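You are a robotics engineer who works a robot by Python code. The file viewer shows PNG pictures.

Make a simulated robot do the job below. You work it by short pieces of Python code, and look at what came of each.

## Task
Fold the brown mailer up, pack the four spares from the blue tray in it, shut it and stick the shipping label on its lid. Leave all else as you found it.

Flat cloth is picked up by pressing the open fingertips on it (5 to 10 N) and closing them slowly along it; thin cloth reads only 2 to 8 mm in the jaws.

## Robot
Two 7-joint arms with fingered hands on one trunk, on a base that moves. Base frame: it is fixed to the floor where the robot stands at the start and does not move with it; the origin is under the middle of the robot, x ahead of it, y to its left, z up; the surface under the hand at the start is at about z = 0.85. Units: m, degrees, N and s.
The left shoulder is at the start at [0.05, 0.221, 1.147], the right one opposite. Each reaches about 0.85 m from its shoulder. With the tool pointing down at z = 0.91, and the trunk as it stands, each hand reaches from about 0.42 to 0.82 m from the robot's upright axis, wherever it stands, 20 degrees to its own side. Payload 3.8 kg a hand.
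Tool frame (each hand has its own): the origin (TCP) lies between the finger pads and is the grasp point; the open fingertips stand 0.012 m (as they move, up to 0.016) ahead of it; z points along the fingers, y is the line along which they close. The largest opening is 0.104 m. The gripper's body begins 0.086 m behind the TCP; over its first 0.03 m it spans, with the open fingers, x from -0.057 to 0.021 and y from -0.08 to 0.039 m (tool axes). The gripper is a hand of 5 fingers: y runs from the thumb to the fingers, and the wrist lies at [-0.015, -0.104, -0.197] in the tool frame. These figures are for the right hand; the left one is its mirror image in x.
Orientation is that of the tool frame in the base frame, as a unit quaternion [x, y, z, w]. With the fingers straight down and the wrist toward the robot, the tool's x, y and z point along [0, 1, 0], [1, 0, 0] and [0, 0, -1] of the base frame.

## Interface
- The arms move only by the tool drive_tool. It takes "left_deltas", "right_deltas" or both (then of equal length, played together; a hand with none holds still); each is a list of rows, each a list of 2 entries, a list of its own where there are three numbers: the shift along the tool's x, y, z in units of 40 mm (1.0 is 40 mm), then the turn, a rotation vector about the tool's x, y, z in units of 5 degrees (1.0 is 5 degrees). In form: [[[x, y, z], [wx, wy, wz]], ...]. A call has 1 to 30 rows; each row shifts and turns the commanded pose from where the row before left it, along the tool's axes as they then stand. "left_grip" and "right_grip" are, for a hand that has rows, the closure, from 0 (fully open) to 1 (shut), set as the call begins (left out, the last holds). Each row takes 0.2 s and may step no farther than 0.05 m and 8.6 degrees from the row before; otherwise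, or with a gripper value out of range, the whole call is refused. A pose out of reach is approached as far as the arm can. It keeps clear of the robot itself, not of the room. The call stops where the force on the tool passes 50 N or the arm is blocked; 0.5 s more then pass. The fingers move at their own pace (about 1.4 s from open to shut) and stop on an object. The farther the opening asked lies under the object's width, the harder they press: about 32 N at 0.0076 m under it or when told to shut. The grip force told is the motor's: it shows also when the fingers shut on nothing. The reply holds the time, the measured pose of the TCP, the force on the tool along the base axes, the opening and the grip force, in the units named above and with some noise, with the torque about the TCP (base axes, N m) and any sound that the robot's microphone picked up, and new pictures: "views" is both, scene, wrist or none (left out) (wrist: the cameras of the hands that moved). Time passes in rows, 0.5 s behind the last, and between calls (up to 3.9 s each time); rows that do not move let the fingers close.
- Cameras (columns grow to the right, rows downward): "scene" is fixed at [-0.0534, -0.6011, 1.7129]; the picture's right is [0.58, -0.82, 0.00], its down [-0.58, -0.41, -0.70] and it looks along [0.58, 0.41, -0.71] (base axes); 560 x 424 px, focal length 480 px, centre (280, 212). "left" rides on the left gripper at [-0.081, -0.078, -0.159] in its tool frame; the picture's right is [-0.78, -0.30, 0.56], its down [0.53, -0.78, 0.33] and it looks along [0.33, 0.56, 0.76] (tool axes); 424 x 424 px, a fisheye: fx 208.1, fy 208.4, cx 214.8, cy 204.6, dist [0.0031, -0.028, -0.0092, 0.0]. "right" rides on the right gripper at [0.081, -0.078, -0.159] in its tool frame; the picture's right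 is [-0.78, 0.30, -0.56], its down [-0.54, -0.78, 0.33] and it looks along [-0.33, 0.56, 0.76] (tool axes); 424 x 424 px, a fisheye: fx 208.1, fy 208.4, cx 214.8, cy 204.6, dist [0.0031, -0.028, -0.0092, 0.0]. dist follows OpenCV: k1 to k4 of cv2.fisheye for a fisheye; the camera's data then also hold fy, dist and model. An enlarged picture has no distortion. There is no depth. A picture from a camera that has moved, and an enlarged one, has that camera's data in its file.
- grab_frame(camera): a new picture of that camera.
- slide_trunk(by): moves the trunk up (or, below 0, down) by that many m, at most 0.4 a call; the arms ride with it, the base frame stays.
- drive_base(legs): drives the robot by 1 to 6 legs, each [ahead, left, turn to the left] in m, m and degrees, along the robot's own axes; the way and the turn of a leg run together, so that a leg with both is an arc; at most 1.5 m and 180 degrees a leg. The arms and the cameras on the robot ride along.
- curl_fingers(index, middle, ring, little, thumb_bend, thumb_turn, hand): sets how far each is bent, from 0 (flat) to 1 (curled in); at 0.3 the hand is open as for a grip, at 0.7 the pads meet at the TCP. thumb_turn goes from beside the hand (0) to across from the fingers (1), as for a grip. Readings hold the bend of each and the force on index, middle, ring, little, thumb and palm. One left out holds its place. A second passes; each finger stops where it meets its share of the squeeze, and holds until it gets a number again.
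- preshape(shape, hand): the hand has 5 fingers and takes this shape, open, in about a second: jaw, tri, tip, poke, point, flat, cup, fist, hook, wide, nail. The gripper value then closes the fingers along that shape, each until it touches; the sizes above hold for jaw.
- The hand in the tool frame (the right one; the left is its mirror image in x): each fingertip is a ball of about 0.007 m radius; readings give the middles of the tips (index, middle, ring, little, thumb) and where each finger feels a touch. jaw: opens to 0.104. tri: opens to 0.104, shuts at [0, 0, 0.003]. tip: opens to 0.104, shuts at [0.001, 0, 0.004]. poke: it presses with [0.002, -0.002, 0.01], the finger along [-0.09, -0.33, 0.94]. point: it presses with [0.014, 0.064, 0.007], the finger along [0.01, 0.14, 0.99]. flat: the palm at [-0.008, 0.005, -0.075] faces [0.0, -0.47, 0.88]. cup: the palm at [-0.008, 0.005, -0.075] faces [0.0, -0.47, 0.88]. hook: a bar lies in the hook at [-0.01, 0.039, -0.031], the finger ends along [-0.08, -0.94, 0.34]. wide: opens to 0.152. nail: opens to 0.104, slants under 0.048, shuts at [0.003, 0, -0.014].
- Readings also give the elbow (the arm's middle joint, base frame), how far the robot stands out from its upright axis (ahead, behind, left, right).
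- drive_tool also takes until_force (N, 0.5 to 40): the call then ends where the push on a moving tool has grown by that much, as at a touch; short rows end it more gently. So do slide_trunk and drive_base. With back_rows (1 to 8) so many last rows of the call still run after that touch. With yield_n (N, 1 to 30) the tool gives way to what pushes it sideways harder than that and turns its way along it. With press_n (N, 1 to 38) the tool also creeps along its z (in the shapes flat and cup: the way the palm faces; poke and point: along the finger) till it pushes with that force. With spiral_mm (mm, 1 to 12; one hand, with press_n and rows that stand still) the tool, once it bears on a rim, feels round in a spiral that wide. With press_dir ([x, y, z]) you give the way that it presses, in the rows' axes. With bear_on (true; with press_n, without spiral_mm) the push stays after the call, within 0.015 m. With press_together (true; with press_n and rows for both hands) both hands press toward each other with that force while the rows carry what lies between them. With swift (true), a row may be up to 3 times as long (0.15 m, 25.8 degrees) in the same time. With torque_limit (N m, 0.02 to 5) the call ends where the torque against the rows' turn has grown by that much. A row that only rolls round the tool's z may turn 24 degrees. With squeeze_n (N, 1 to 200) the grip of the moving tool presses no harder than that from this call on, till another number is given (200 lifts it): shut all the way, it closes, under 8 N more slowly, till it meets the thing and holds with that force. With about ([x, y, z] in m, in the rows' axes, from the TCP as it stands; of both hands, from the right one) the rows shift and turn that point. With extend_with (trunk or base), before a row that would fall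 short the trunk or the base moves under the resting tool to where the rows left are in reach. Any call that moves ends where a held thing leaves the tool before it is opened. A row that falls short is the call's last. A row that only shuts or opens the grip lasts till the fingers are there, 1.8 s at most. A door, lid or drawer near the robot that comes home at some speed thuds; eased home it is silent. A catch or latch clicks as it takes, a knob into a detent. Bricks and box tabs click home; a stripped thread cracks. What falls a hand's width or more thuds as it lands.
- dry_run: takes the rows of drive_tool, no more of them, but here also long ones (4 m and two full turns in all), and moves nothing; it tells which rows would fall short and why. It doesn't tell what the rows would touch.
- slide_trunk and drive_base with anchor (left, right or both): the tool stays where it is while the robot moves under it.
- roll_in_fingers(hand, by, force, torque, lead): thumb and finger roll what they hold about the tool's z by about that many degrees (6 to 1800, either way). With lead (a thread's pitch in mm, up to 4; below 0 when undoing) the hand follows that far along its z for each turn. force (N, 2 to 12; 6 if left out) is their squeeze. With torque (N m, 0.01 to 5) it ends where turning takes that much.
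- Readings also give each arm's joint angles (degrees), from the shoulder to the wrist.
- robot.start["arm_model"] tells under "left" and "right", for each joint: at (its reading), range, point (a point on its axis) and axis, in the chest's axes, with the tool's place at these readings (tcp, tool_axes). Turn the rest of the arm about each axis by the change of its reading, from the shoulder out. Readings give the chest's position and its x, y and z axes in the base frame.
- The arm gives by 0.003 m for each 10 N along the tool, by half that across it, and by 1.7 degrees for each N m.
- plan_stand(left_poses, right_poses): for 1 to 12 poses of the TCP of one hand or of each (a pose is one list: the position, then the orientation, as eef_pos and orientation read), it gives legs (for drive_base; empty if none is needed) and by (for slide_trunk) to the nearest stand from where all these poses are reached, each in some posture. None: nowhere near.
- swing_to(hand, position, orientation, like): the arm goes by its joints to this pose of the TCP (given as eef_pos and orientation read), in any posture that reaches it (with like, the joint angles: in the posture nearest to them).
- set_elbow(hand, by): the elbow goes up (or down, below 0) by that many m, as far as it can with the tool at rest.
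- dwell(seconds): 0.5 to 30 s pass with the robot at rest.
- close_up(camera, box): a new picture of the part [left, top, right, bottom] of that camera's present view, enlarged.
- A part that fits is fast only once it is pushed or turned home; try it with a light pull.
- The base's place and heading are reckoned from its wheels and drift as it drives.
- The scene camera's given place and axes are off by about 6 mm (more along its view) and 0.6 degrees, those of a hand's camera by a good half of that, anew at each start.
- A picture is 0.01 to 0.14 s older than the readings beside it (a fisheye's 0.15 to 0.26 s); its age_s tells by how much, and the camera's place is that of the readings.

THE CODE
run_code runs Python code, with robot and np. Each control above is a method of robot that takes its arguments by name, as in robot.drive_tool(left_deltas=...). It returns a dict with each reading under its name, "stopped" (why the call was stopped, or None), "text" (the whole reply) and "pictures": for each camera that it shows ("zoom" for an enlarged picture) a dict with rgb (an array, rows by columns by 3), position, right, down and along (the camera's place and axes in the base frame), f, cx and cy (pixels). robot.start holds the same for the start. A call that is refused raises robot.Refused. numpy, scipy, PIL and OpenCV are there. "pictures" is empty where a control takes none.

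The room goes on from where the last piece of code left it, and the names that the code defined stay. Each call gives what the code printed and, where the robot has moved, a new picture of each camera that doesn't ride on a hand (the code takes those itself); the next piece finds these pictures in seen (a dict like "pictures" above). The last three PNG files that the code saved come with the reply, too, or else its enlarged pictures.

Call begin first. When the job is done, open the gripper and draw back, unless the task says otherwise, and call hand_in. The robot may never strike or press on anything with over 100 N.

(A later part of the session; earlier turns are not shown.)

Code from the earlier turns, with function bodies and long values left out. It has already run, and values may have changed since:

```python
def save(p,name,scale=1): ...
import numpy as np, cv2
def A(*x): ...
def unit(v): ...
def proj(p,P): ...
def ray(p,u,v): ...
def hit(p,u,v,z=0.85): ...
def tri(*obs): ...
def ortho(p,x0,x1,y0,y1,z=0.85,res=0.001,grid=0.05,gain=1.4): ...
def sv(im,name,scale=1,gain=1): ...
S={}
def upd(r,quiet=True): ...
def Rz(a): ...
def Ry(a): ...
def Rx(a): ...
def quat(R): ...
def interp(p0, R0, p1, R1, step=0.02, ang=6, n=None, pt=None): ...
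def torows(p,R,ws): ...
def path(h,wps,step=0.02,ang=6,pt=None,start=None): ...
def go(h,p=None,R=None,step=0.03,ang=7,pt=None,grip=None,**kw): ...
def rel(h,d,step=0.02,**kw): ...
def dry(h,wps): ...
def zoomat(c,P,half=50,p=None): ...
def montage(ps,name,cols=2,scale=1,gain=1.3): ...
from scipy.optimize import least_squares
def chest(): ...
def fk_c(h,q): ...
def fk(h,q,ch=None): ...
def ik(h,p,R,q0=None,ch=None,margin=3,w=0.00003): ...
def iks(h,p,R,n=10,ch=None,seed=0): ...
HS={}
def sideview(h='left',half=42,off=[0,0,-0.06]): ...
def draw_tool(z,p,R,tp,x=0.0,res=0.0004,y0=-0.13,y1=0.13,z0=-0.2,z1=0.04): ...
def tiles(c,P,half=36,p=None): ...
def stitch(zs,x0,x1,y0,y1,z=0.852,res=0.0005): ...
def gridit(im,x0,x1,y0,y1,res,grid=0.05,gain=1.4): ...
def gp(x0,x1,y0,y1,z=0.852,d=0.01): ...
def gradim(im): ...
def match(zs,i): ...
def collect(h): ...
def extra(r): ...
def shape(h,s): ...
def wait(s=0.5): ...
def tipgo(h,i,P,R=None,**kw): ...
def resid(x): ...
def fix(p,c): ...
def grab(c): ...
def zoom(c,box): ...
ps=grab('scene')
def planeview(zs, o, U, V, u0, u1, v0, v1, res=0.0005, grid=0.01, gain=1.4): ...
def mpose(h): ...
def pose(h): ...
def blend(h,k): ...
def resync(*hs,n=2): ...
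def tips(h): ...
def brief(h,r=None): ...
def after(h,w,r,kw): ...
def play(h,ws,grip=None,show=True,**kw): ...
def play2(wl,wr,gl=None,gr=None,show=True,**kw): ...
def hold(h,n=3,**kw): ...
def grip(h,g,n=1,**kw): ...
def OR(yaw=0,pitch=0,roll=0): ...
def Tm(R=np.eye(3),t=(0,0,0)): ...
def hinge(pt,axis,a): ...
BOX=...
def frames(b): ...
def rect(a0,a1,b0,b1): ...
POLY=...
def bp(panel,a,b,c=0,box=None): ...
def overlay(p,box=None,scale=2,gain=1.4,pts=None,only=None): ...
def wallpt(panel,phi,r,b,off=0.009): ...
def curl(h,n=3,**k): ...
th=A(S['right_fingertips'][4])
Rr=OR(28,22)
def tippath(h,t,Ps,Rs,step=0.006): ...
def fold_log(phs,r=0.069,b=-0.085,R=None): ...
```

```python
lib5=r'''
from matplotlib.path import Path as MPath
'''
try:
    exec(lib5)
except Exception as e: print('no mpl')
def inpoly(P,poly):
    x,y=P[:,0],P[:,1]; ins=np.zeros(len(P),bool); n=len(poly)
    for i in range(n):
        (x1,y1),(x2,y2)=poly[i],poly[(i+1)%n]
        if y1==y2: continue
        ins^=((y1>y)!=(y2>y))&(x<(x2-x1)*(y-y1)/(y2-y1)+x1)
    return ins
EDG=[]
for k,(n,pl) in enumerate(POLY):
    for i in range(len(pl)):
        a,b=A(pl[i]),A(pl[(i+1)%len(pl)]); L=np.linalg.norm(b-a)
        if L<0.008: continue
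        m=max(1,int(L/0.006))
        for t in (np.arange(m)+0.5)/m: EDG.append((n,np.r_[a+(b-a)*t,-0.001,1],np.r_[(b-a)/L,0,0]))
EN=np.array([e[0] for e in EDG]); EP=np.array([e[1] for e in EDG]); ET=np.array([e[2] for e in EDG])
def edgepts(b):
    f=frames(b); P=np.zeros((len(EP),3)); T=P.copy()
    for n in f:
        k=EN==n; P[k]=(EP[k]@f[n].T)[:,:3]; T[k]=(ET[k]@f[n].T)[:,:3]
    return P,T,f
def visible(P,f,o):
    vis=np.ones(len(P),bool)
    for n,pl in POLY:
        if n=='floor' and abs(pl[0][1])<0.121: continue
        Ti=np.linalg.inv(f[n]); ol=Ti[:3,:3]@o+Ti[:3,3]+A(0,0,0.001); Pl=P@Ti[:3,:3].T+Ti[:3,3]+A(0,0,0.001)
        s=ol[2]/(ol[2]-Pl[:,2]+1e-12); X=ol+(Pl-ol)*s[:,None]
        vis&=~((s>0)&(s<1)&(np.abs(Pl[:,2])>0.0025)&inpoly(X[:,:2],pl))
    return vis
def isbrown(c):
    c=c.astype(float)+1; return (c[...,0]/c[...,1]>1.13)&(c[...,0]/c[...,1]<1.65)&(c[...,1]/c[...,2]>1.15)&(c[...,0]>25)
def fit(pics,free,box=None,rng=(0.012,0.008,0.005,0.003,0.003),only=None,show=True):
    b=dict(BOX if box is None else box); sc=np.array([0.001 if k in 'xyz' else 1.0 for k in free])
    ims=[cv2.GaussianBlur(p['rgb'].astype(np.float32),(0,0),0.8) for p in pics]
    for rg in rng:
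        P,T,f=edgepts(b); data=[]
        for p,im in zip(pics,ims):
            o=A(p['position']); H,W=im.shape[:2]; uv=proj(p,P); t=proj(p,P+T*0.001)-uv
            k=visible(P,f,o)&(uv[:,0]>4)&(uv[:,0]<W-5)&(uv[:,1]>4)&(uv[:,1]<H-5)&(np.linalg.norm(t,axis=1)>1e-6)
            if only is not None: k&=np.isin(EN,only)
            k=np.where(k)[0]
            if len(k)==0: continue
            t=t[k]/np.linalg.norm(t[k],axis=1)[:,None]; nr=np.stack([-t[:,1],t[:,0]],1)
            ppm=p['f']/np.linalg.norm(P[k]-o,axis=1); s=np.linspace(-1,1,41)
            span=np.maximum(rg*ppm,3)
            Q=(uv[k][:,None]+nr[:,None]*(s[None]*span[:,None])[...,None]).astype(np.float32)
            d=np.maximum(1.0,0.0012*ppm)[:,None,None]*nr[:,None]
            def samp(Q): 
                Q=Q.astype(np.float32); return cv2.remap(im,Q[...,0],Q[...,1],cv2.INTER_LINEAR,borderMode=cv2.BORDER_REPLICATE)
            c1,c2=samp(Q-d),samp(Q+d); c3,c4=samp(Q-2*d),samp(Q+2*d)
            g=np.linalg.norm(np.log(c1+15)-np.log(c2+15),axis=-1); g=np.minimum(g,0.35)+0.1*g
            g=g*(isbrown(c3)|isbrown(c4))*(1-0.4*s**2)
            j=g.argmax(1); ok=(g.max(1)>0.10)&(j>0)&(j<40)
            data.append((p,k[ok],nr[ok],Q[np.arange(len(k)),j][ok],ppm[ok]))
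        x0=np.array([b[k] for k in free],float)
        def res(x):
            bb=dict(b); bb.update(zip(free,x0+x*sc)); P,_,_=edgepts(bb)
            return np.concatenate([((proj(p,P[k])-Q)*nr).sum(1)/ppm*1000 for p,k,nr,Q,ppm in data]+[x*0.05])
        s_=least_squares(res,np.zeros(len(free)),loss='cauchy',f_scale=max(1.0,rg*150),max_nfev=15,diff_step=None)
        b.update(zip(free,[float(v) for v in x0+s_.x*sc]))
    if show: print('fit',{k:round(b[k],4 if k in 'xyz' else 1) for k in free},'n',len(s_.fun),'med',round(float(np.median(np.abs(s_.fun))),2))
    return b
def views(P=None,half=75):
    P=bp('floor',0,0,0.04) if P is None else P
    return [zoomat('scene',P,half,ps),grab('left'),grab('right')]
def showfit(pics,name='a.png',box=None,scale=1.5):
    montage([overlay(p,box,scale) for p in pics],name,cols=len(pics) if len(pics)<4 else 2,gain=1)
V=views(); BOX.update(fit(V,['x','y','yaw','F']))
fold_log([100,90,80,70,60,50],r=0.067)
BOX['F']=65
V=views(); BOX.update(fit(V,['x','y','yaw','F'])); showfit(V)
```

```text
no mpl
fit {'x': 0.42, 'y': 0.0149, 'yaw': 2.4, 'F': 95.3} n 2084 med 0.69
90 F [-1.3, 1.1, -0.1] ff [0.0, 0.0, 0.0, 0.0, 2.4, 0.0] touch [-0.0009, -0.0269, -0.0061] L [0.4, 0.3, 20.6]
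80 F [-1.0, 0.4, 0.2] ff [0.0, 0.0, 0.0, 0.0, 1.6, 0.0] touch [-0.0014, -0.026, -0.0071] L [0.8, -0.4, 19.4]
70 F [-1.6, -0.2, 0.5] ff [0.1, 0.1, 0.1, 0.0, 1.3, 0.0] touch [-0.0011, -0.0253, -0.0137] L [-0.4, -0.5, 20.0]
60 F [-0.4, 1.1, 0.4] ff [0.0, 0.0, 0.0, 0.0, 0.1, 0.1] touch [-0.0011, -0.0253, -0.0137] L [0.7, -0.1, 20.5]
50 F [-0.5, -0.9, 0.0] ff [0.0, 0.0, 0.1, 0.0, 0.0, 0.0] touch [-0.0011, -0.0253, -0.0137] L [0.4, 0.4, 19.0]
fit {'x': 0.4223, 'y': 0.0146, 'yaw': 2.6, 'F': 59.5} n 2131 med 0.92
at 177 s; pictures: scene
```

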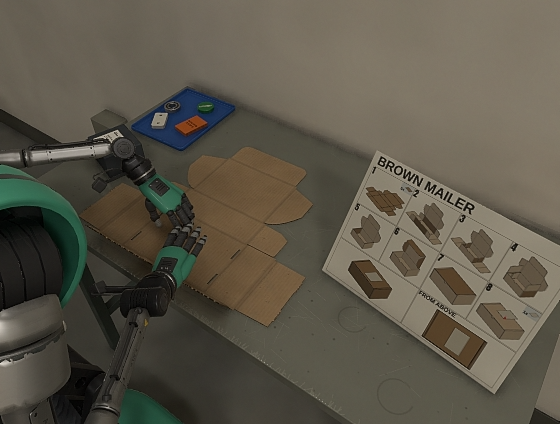

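```python
def showfit(pics,name='a.png',box=None,scale=1.6):
    montage([overlay(p,box,scale) for p in pics],name,cols=min(2,len(pics)),gain=1)
fold_log([50,35],r=0.067)
for i in range(2):
    V=views(); BOX.update(fit(V,['x','y','yaw','F'])); print(S['time_s']); wait(10)
showfit(V)
```

```text
35 F [-0.1, -0.4, -1.2] ff [0.1, 0.1, 0.0, 0.1, 0.1, 0.0] touch [-0.0011, -0.0253, -0.0137] L [0.5, -0.7, 19.3]
fit {'x': 0.4199, 'y': 0.0144, 'yaw': 2.7, 'F': 61.0} n 2017 med 0.82
177.7
fit {'x': 0.4203, 'y': 0.0146, 'yaw': 2.5, 'F': 60.7} n 2029 med 0.8
187.7
at 198 s; pictures: scene, a.png
```

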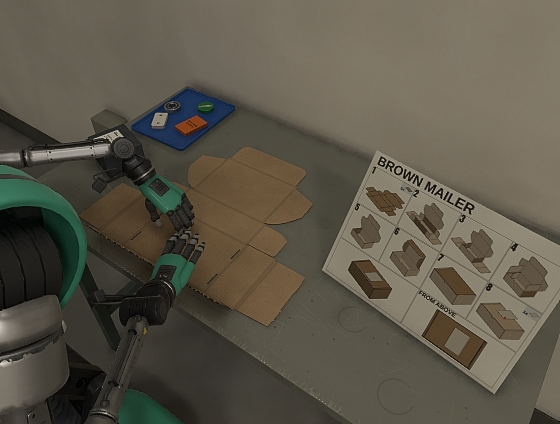

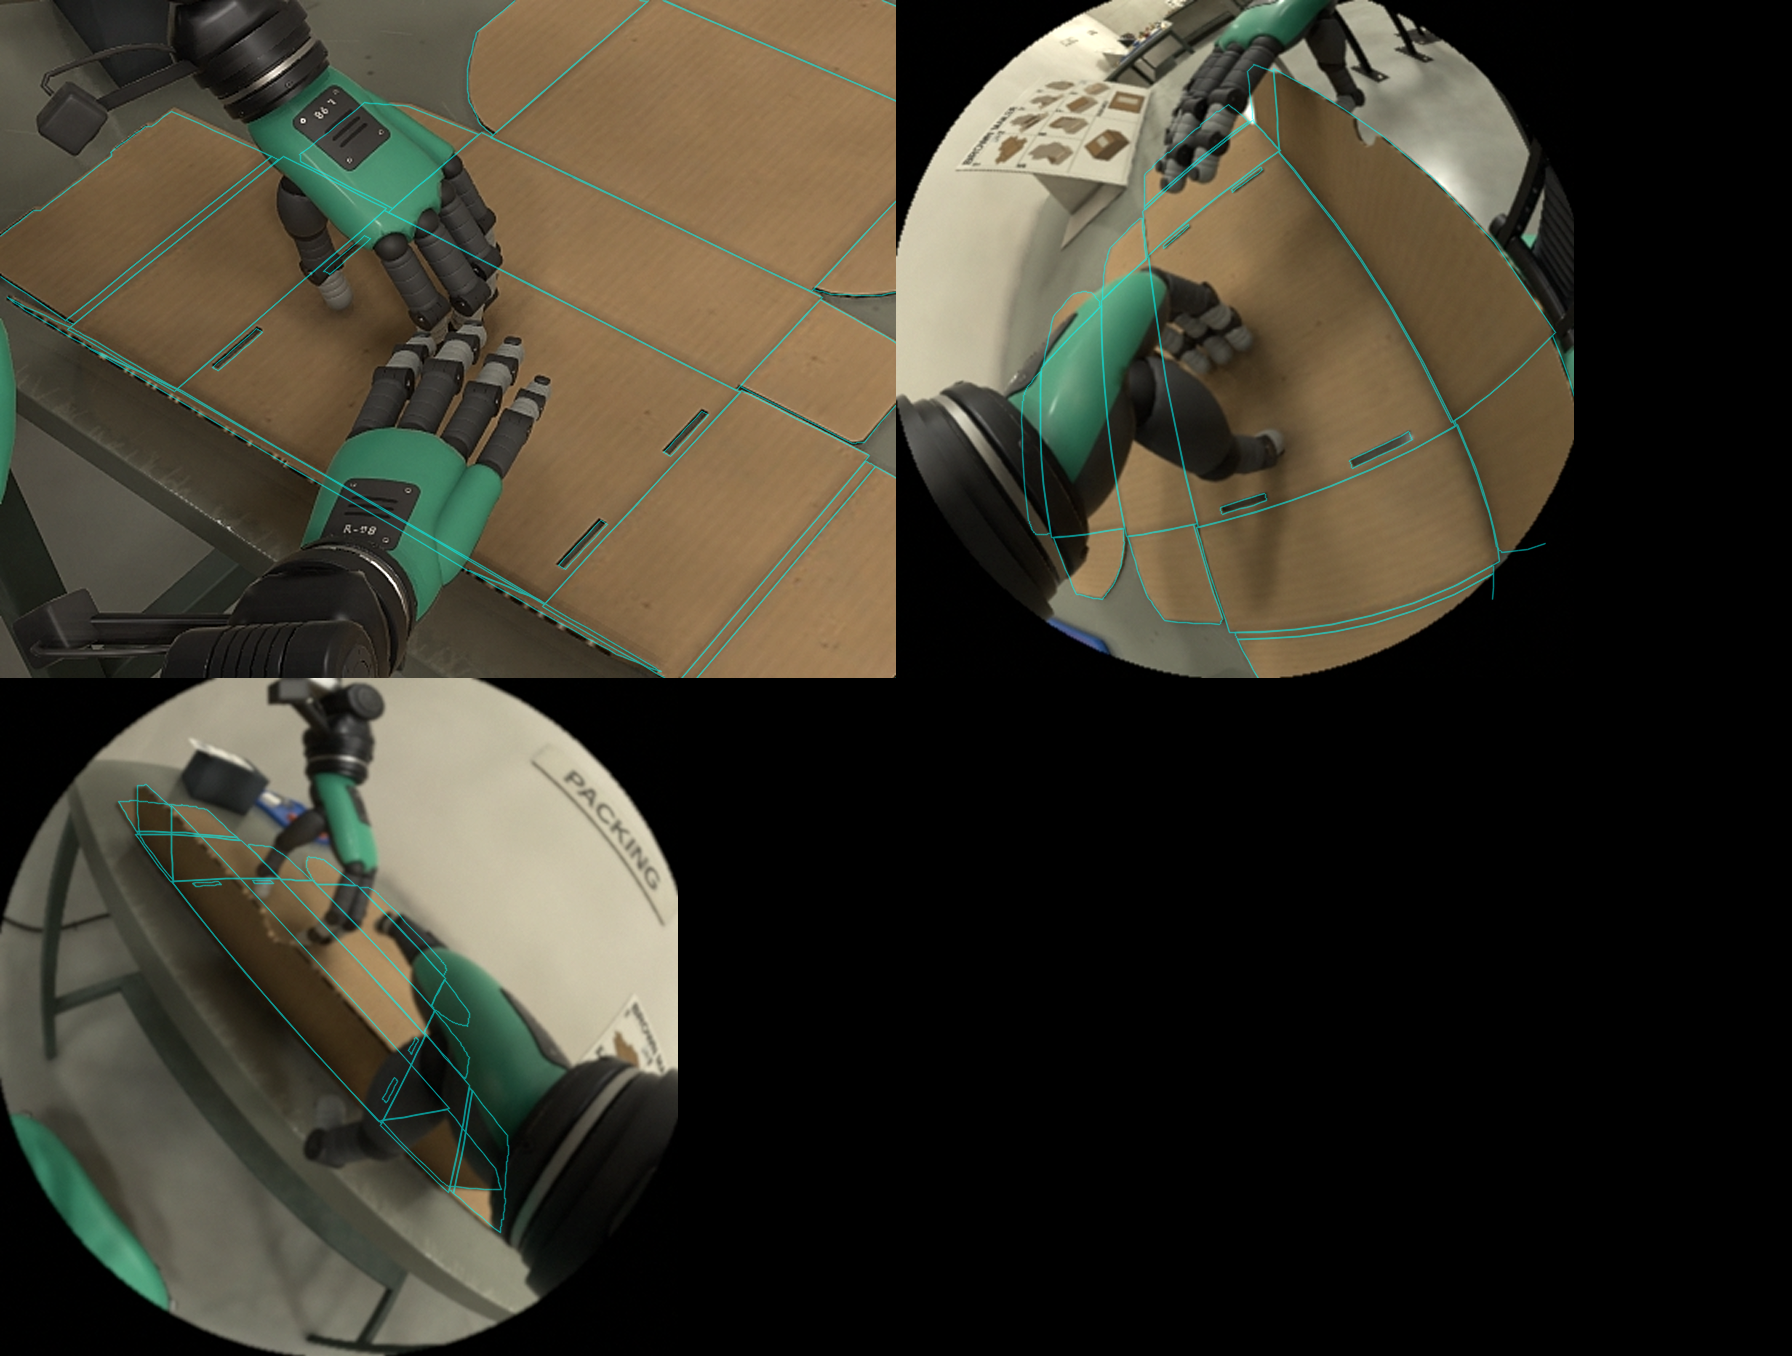

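```python
zc=zoomat('left',[0.6,-0.45,0.98],70)
rel('right',[-0.03,-0.02,0],show=False); rel('right',[0,-0.02,0.12],show=False)
go('right',[0.36,-0.2,1.05],OR(30,10))
rel('left',[0,0,0.1],show=False)
go('left',[0.42,0.33,1.08],OR(0,0))
zl=zoomat('left',[0.56,0.40,0.9],65)
go('left',[0.40,0.22,1.05],OR(35,0))
zl2=zoomat('left',[0.56,0.40,0.9],65)
zs1=zoomat('scene',[0.56,0.40,0.9],36,ps); zs2=zoom('scene',[300,130,560,410])
montage([zl,zl2,zs1],'a.png',cols=2,scale=1.7); montage([zc,zs2],'b.png',scale=1.7)
```

```text
r p [ 0.3608 -0.2008  1.0513] z [ 0.15  0.09 -0.98] y [0.85 0.49 0.17] F [0.8, -0.3, 0.4] w 0.113 ff [0.0, 0.0, 0.1, 0.1, 0.1] J [-22, 59, 1, 138, 45, -50, 12]
  !! off by [-0.0007  0.0009 -0.0115] 0.6
l p [0.4203 0.3296 1.0808] z [ 0. -0. -1.] y [1. 0. 0.] F [0.0, -0.7, 0.9] w 0.0523 ff [0.1, 0.0, 0.1, 0.1, 0.1] J [-11, 79, 1, 126, 52, -58, 42]
l p [0.4011 0.2187 1.05  ] z [-0.  0. -1.] y [0.82 0.57 0.  ] F [0.8, 0.0, 0.9] w 0.0523 ff [0.0, 0.0, 0.0, 0.0, 0.0] J [18, 44, -35, 130, 12, -105, 77]
at 208 s; pictures: scene, a.png, b.png
```

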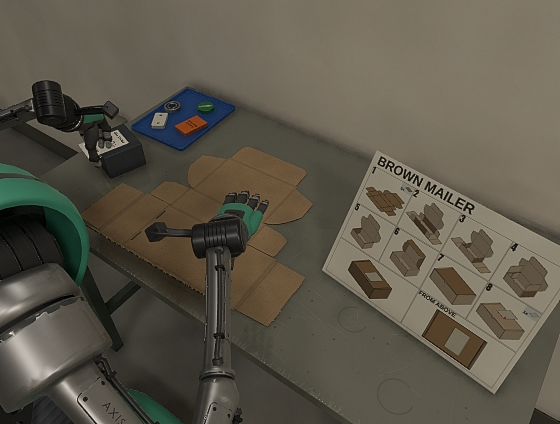

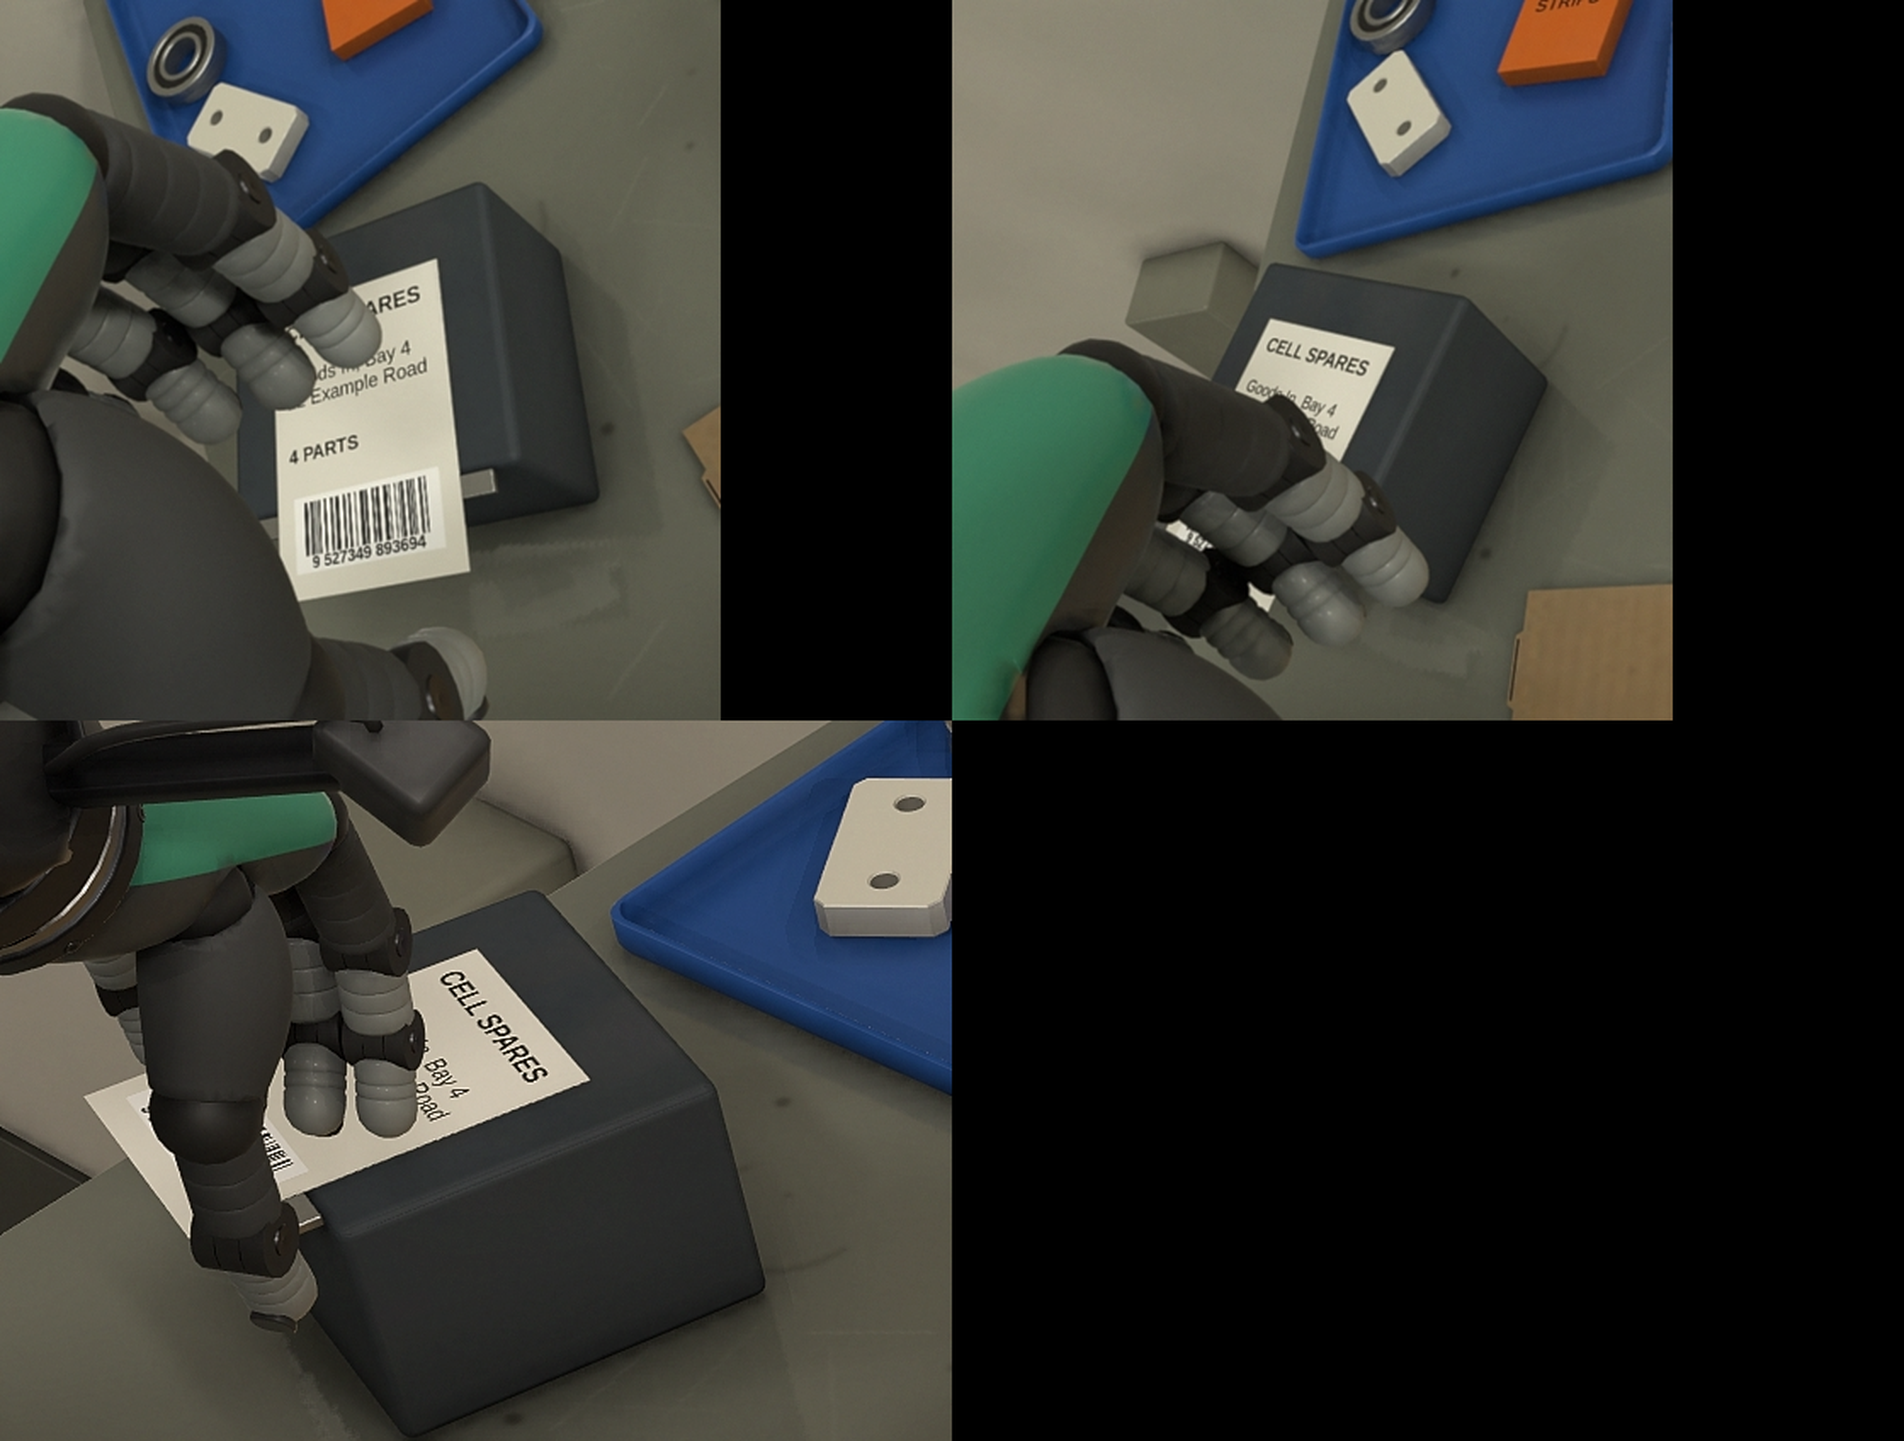

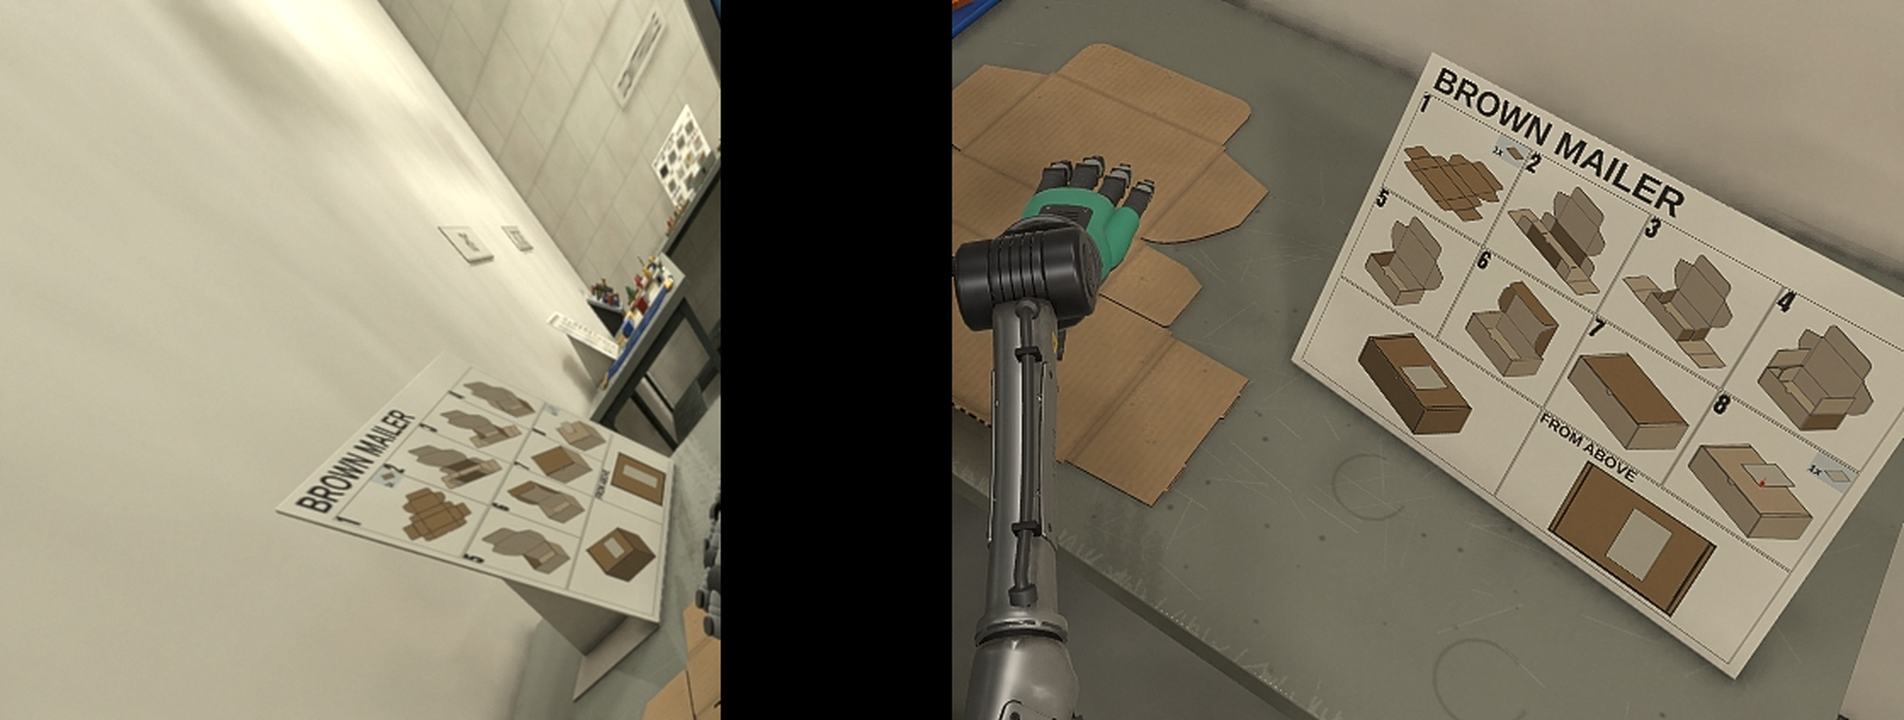

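```python
def px(p,u,v,s=1.7,c=0,r=0,W=952,H=721): return (p,(u-c*W+0.5)/s-0.5,(v-r*H+0.5)/s-0.5)
print('label far right',tri(px(zl,437,259),px(zl2,1394,347,c=1),px(zs1,590,1079,r=1)))
print('label far left',tri(px(zl2,1270,319,c=1),px(zs1,476,950,r=1)))
print('label near left',tri(px(zl,298,601),px(zs1,85,1097,r=1)))
print('disp top far right',tri(px(zl,481,184),px(zl2,1466,299,c=1),px(zs1,712,1087,r=1)))
print('disp top far left',tri(px(zl2,1271,265,c=1),px(zs1,540,892,r=1)))
print('disp bottom',hit(*px(zs1,412,1437,r=1)),hit(*px(zs1,765,1290,r=1)))
print('card TL',tri(px(zc,277,511),px(zs2,1432,53,c=1)),'BL',tri(px(zc,657,621),px(zs2,1292,360,c=1)),'BR',hit(*px(zs2,1735,679,c=1)))
print('label near right',hit(*px(zl,470,571),z=0.92))
```

```text
label far right (array([0.5622, 0.3479, 0.9208]), array([0.0006, 0.0005, 0.0011]))
label far left (array([0.5833, 0.418 , 0.923 ]), array([0.0007, 0.0007]))
label near left (array([0.4699, 0.4411, 0.9308]), array([0.0012, 0.0012]))
disp top far right (array([0.5811, 0.3208, 0.9179]), array([0.0006, 0.001 , 0.0013]))
disp top far left (array([0.6248, 0.4439, 0.9078]), array([0.0012, 0.0012]))
disp bottom [0.4798 0.3496 0.85  ] [0.5802 0.3179 0.85  ]
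card TL (array([ 0.6926, -0.3117,  1.1109]), array([0.0012, 0.0012])) BL (array([ 0.5451, -0.2914,  0.856 ]), array([0.001, 0.001])) BR [ 0.4912 -0.7027  0.85  ]
label near right [0.4526 0.3821 0.92  ]
at 208 s; pictures: none, as the robot has not moved
```

```python
MCP=np.array([[0.006,0.029,-0.081],[-0.011,0.033,-0.080],[-0.027,0.028,-0.083],[-0.042,0.018,-0.088]])
FL=[(0.0465,0.025,0.017),(0.048,0.029,0.018),(0.046,0.027,0.018),(0.042,0.024,0.017)]
def chain(base,tip,L,e1,e2,sgn,ratio=0.75):
    d=np.linalg.norm(tip-base); qs=np.radians(np.linspace(0,115,60))
    X=L[0]+L[1]*np.cos(qs)+L[2]*np.cos(qs*(1+ratio)); Y=L[1]*np.sin(qs)+L[2]*np.sin(qs*(1+ratio))
    i=np.argmin(np.abs(np.hypot(X,Y)-d)); q=qs[i]; a0=-np.arctan2(Y[i],X[i])
    u=unit(tip-base); n=unit(e2-u*(e2@u))
    P1=base+L[0]*(np.cos(a0)*u+np.sin(a0)*n); P2=P1+L[1]*(np.cos(a0+q)*u+np.sin(a0+q)*n)
    return [base,P1,P2,tip]
def seg(a,b,r0,r1,name,d=0.006):
    n=max(2,int(np.linalg.norm(A(b)-A(a))/d)+1); return [(A(a)+(A(b)-A(a))*t,r0+(r1-r0)*t,name) for t in np.linspace(0,1,n)]
def handmodel(h,tp=None):
    tp=A(S[h+'_fingertips'] if tp is None else tp).copy(); m=1 if h=='right' else -1; tp[:,0]*=m; out=[]
    for i,nm in enumerate(['idx','mid','ring','lit']):
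        u=unit(tp[i]-MCP[i]); e2=np.cross([1,0,0],u)  # flexion side
        c=chain(MCP[i],tp[i],FL[i],None,e2,1)
        out+=seg(c[0],c[1],0.009,0.008,nm+'1')+seg(c[1],c[2],0.008,0.0075,nm+'2')+seg(c[2],c[3],0.0075,0.007,nm+'3')
    tb=A(0.006,-0.028,-0.096); u=unit(tp[4]-tb); e2=A(-0.3,1,-0.4) if tp[4][0]<0.03 else A(-0.5,1,0.3)
    c=chain(tb,tp[4],(0.046,0.035,0.023),None,e2,1,1.3)
    out+=seg(c[0],c[1],0.016,0.011,'th1')+seg(c[1],c[2],0.01,0.009,'th2')+seg(c[2],c[3],0.009,0.0075,'th3')
    for xx in (0.005,-0.015,-0.04):
        out+=seg((xx,0.02 if xx>-0.03 else 0.01,-0.088),(xx*0.6-0.006,-0.045,-0.122),0.015,0.018,'palm',0.012)
    out+=seg((-0.015,-0.055,-0.135),(-0.015,-0.08,-0.165),0.032,0.035,'flange',0.015)
    out+=seg((-0.04,-0.104,-0.197),(0.01,-0.104,-0.197),0.042,0.042,'wrist',0.025)
    out+=seg((0.0,-0.095,-0.185),(0.081,-0.085,-0.17),0.012,0.012,'camarm',0.015)+[(A(0.085,-0.085,-0.17),0.022,'cam')]
    P=np.array([o[0] for o in out]); P[:,0]*=m
    return P,np.array([o[1] for o in out]),[o[2] for o in out]
def polydist(Pl,poly):
    poly=np.array(poly); a=poly; b=np.roll(poly,-1,0); ab=b-a; Q=Pl[:,None,:2]-a[None]
    t=np.clip((Q*ab).sum(-1)/(ab**2).sum(-1),0,1); d=np.linalg.norm(Q-t[...,None]*ab,axis=-1).min(1)
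    d[inpoly(Pl[:,:2],poly)]=0; return d
def prism(P,poly,z1): return np.hypot(polydist(P,poly),np.maximum(P[:,2]-z1,0))
CBL,CBR,CTL=A(0.545,-0.291,0.85),A(0.491,-0.703,0.85),A(0.693,-0.312,1.111)
cu=unit(CBR-CBL); cv_=unit(CTL-CBL-cu*((CTL-CBL)@cu)); cn=np.cross(cu,cv_)
def envdist(P):
    D={'disp':prism(P,[(0.45,0.375),(0.48,0.348),(0.58,0.316),(0.622,0.447),(0.52,0.48),(0.47,0.447)],0.926),
       'tray':prism(P,rect(0.672,0.97,0.268,0.505),0.88),
       'table':np.hypot(polydist(P,rect(0.29,1.0,-0.9,0.515)),np.maximum(np.maximum(P[:,2]-0.85,0.81-P[:,2]),0))-np.maximum(0.85-P[:,2],0)*(P[:,0]>0.29)*(P[:,2]>0.81)}
    Q=np.stack([(P-CBL)@cu,(P-CBL)@cv_,(P-CBL)@cn],1); D['card']=np.hypot(polydist(Q,rect(0,0.416,0,0.3)),Q[:,2])
    return D
def clear(h,p=None,R=None,box=None,tp=None,thr=0.012,other=None,ret=False):
    if p is None: p,R=pose(h)
    Pt,r,nm=handmodel(h,tp); P=A(p)+Pt@R.T; D=envdist(P); f=frames(BOX if box is None else box)
    for n,pl in POLY:
        if n=='floor' and abs(pl[0][1])<0.121: continue
        Ti=np.linalg.inv(f[n]); Pl=P@Ti[:3,:3].T+Ti[:3,3]; D[n]=np.hypot(polydist(Pl,pl),Pl[:,2]+0.001)-0.001
    if other is not None:
        o='left' if h=='right' else 'right'; po,Ro=other[:2]; Qt,ro,no=handmodel(o,other[2] if len(other)>2 else None); Q=A(po)+Qt@Ro.T
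        D['other']=(np.linalg.norm(P[:,None]-Q[None],axis=-1)-ro[None]).min(1)
    out=[]
    for n,d in D.items():
        d=d-r; seen_={}
        for i in np.argsort(d):
            if d[i]>thr*(2.5 if n in('other','card','disp') else 1): break
            seen_.setdefault(nm[i],d[i])
        if seen_: out.append(n+':'+','.join('%s %d'%(k,round(v*1000)) for k,v in list(seen_.items())[:4]))
    if ret: return {n:(d-r) for n,d in D.items()},nm
    return ' | '.join(out)
def drawhand(im,p,h,scale,ps_=None,tp=None):
    pp,R=mpose(h) if ps_ is None else ps_; Pt,r,nm=handmodel(h,tp); P=pp+Pt@R.T; uv=(proj(p,P)+0.5)*scale-0.5
    for u,rr,X in zip(uv,r,P):
        if np.abs(u).max()<4000: cv2.circle(im,tuple(np.round(u).astype(int)),int(rr*p['f']/np.linalg.norm(X-p['position'])*scale),(255,255,0),1,cv2.LINE_AA)
    return im
ims=[]
for k in [('jaw',0),('nail',0.55),('poke',0),('point',0),('curl',0),('curl',0.8)]:
    z,p,R,tp=HS[k]; z=fix(z,'scene'); im=np.clip(cv2.resize(z['rgb'],None,fx=1.15,fy=1.15)*1.4,0,255).astype(np.uint8)
    ims.append(drawhand(im,z,'left',1.15,(p,R),tp))
montage(ims,'a.png',cols=3,gain=1)
V=views(); BOX.update(fit(V,['x','y','yaw','F']))
```

```text
fit {'x': 0.424, 'y': 0.0148, 'yaw': 2.7, 'F': 58.5} n 2019 med 0.97
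at 208 s; pictures: a.png
```

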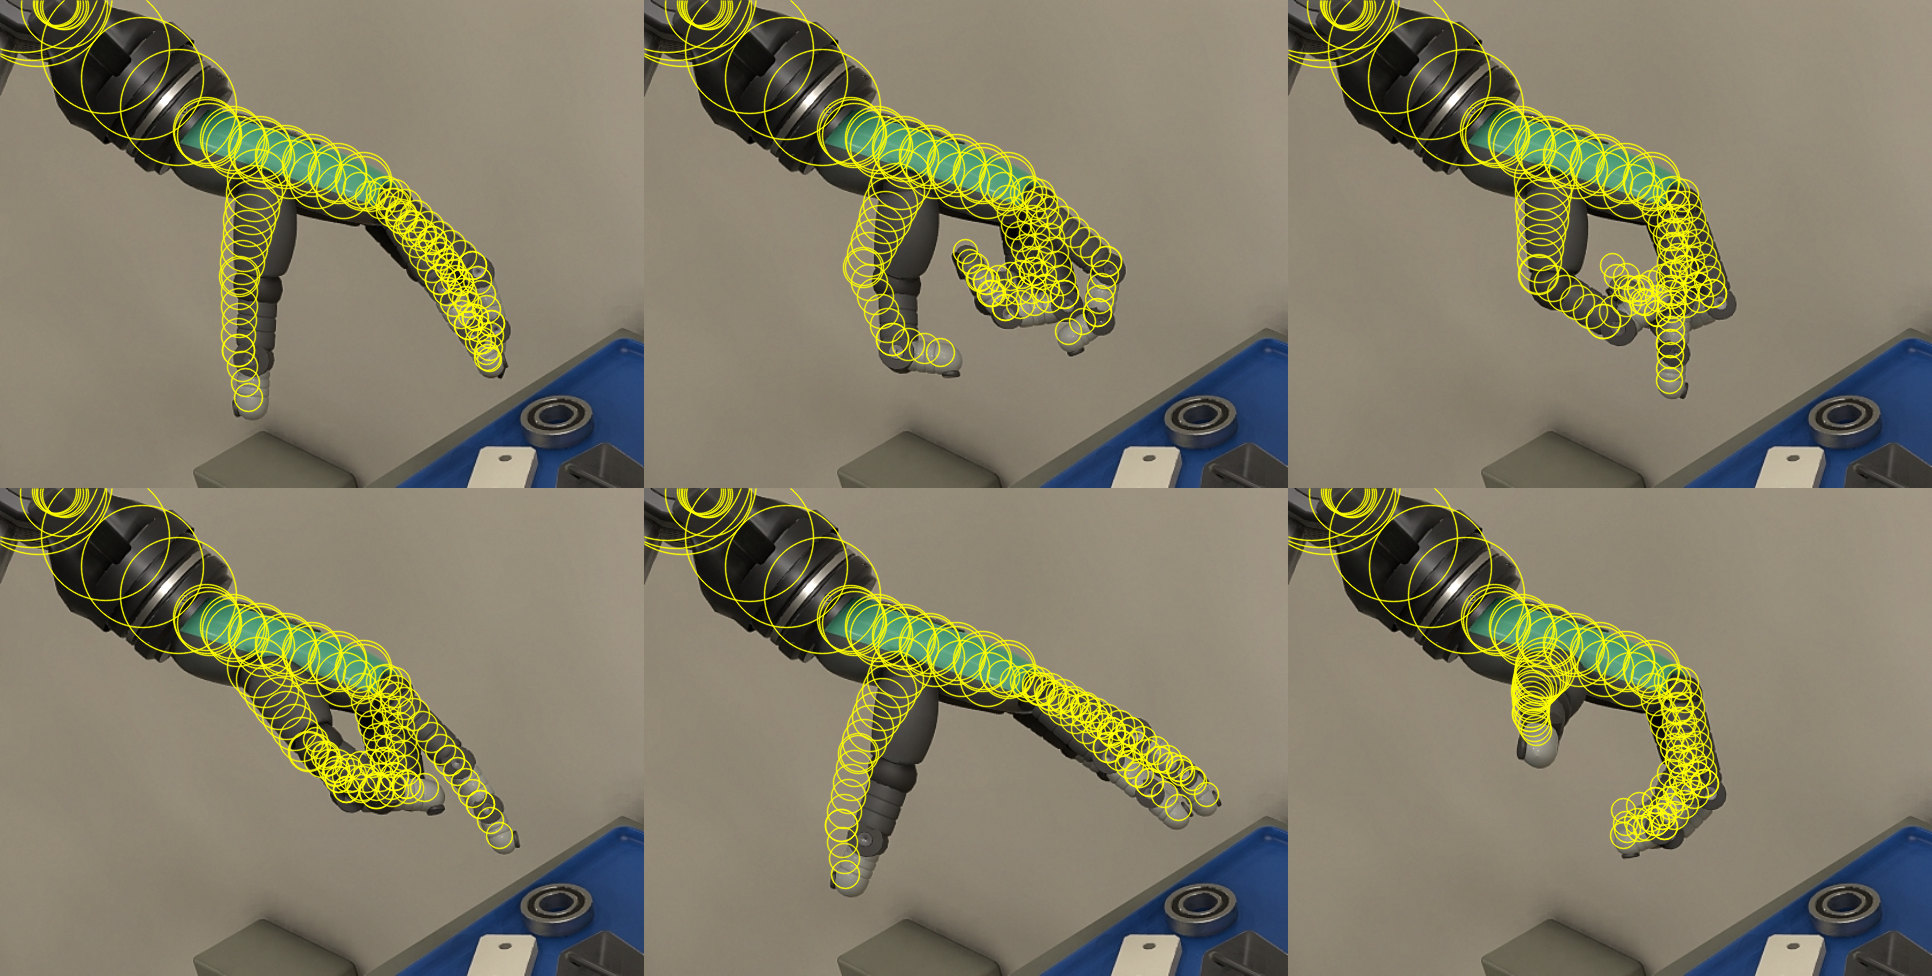

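```python
import inspect
src='''
def handmodel(h,tp=None):
    tp=A(S[h+'_fingertips'] if tp is None else tp).copy(); m=1 if h=='right' else -1; tp[:,0]*=m; out=[]
    for i,nm in enumerate(['idx','mid','ring','lit']):
        u=unit(tp[i]-MCP[i]); e2=np.cross([1,0,0],u)
        c=chain(MCP[i],tp[i],FL[i],None,e2,1)
        out+=seg(c[0],c[1],0.009,0.008,nm+'1')+seg(c[1],c[2],0.008,0.0075,nm+'2')+seg(c[2],c[3],0.0075,0.007,nm+'3')
    tb=A(0.006,-0.026,-0.096); u=unit(tp[4]-tb); e2=A(-0.3,1,-0.4) if tp[4][0]<0.03 else A(-0.5,1,0.3)
    c=chain(tb,tp[4],(0.045,0.034,0.023),None,e2,1,1.8)
    out+=seg(c[0],c[1],0.016,0.012,'th1')+seg(c[1],c[2],0.01,0.009,'th2')+seg(c[2],c[3],0.009,0.0075,'th3')
    for xx in (0.005,-0.015,-0.04):
        out+=seg((xx,0.02 if xx>-0.03 else 0.01,-0.088),(xx*0.6-0.006,-0.045,-0.122),0.015,0.018,'palm',0.012)
    out+=seg((-0.015,-0.055,-0.135),(-0.015,-0.08,-0.165),0.032,0.035,'flange',0.015)
    out+=seg((-0.04,-0.104,-0.197),(0.01,-0.104,-0.197),0.042,0.042,'wrist',0.025)
    out+=seg((0.0,-0.095,-0.185),(0.081,-0.085,-0.17),0.012,0.012,'camarm',0.015)+[(A(0.085,-0.085,-0.17),0.022,'cam')]
    P=np.array([o[0] for o in out]); P[:,0]*=m
    return P,np.array([o[1] for o in out]),[o[2] for o in out]
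'''
exec(src)
print(bp('T',0.394,0.05))
def PS(p,R): return list(map(float,p))+quat(R)
for pit in (0,15):
    R=OR(-10,pit); P=bp('T',0.38,0.05)+A(0.03,0,0.02)-R@A(0.01,-0.01,-0.017)
    print(P); print(dry('left',[(P,R)]))
    r=robot.plan_stand(left_poses=[PS(P,R),PS([0.36,0.08,1.1],OR(-30,0))],right_poses=[PS([0.3,-0.05,0.9],OR(80)),PS([0.38,-0.05,0.865],OR(0))]); print(r['text'])
q=[60,10,0,3,0,0,0]; p,R,pts=fk_c('left',q); print(np.linalg.norm(pts[5]-pts[1]))
```

```text
[0.8151 0.0836 0.8525]
[0.8393 0.0713 0.8555]
left hand would fall short: row 1 (row 1: the arm is stretched; short by 0.176 m and 15.0 degrees; no clear posture reaches the last pose from here; it does with the base 0.1 m ahead and 0.0 to the left and the trunk moved by -0.3; with extend_with the robot looks for a place from which the rows are in reach)
left fingertips at the last pose, as now bent (base frame): [[0.87, 0.059, 0.852], [0.873, 0.076, 0.852], [0.876, 0.092, 0.856], [0.881, 0.107, 0.868], [0.805, 0.077, 0.853]]
legs: [[0.0, 0.075, 0.0], [0.0, 0.0, -60.0]]
by: -0.3
[0.8433 0.0706 0.8587]
left hand would fall short: row 1 (row 1: the arm is stretched; short by 0.156 m and 15.0 degrees; the last pose is in reach with the trunk moved by -0.3 m; with extend_with the robot looks for a place from which the rows are in reach)
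left fingertips at the last pose, as now bent (base frame): [[0.874, 0.059, 0.864], [0.877, 0.075, 0.864], [0.879, 0.091, 0.868], [0.881, 0.107, 0.88], [0.811, 0.076, 0.848]]
legs: [[0.0, 0.0, -30.0]]
by: -0.3
0.6213414031799143
at 208 s; pictures: scene
```

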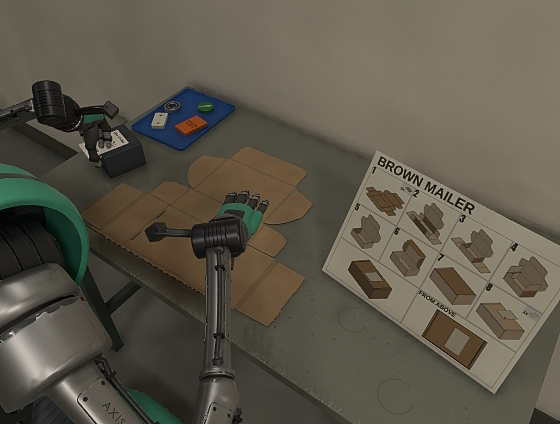

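```python
shape('right','poke'); wait(1); print(S['right_fingertips'])
Rr=OR(45,10); t=A(S['right_fingertips'][0])
P=bp('floor',-0.055,0.0,0.012)
print(clear('right',P-Rr@t,Rr),'||',clear('right',bp('floor',-0.076,0.0,0.012)-Rr@t,Rr))
tipgo('right',0,P+A(0,0,0.08),Rr); tipgo('right',0,P,Rr,step=0.015)
tipgo('right',0,P+A(-0.052,0,0),Rr,step=0.004)
rel('right',[0.02,0,0.02],show=False); rel('right',[0,-0.05,0.08])
BOX['x']-=0.03
def views(P=None,half=75,hh=110,hands=('left','right')):
    P=bp('floor',0,0,0.04) if P is None else P
    return [zoomat('scene',P,half,ps)]+[grab(h) for h in hands]
V=views(); BOX.update(fit(V,['x','y','yaw','F'])); showfit(V)
for pit in (5,15):
    R=OR(-10,pit); P=bp('T',0.38,0.05)+A(0.03,0,0.02)-R@A(0.01,-0.01,-0.017)
    r=robot.plan_stand(left_poses=[PS(P,R),PS([0.33,0.08,1.1],OR(-30,0))],right_poses=[PS([0.27,-0.05,0.9],OR(80)),PS([0.35,-0.05,0.865],OR(20))]); print(P,r['text'])
```

```text
[[0.0025, 0.0011, 0.0031], [-0.0089, -0.0038, -0.0466], [-0.0242, -0.0071, -0.0542], [-0.0373, -0.0097, -0.0617], [0.0062, -0.0034, -0.0414]]
table:idx3 8 | floor:idx3 5 | F:th1 3,th2 5,th3 10 || table:idx3 8 | floor:idx3 5 | F:th1 -11,th2 -11,th3 -7,idx3 3
r p [0.3706 0.0079 0.9484] z [ 0.12  0.13 -0.98] y [0.7  0.69 0.18] F [0.2, 0.2, 0.4] w 0.0003 ff [0.1, 0.1, 0.1, 0.0, 0.0] J [6, 27, -42, 117, 21, -53, 5]
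r p [0.3723 0.0107 0.8686] z [ 0.12  0.13 -0.98] y [0.7  0.69 0.18] F [0.5, -0.3, 0.1] w 0.0003 ff [0.0, 0.0, 0.0, 0.0, 0.0] J [4, 25, -45, 103, 19, -40, 2]
r p [0.3199 0.0081 0.8677] z [ 0.12  0.12 -0.99] y [0.7  0.69 0.17] F [0.1, 0.4, 0.3] w 0.0003 ff [0.0, 0.0, 0.1, 0.1, 0.7] J [-5, 27, -44, 111, 12, -41, 5]
r p [ 0.3394 -0.0419  0.9662] z [ 0.12  0.12 -0.99] y [0.7  0.69 0.17] F [0.3, 0.4, 0.7] w 0.0003 ff [0.0, 0.0, 0.1, 0.1, 0.0] J [-1, 38, -37, 127, 25, -52, 6]
fit {'x': 0.396, 'y': 0.013, 'yaw': 1.5, 'F': 50.6} n 1920 med 1.0
[0.8141 0.061  0.8564] legs: [[0.0, -0.075, 0.0], [0.0, 0.0, -30.0]]
by: -0.3
[0.8166 0.0606 0.8587] legs: [[0.0, -0.075, 0.0], [0.0, 0.0, -30.0]]
by: -0.3
at 221 s; pictures: scene, a.png
```

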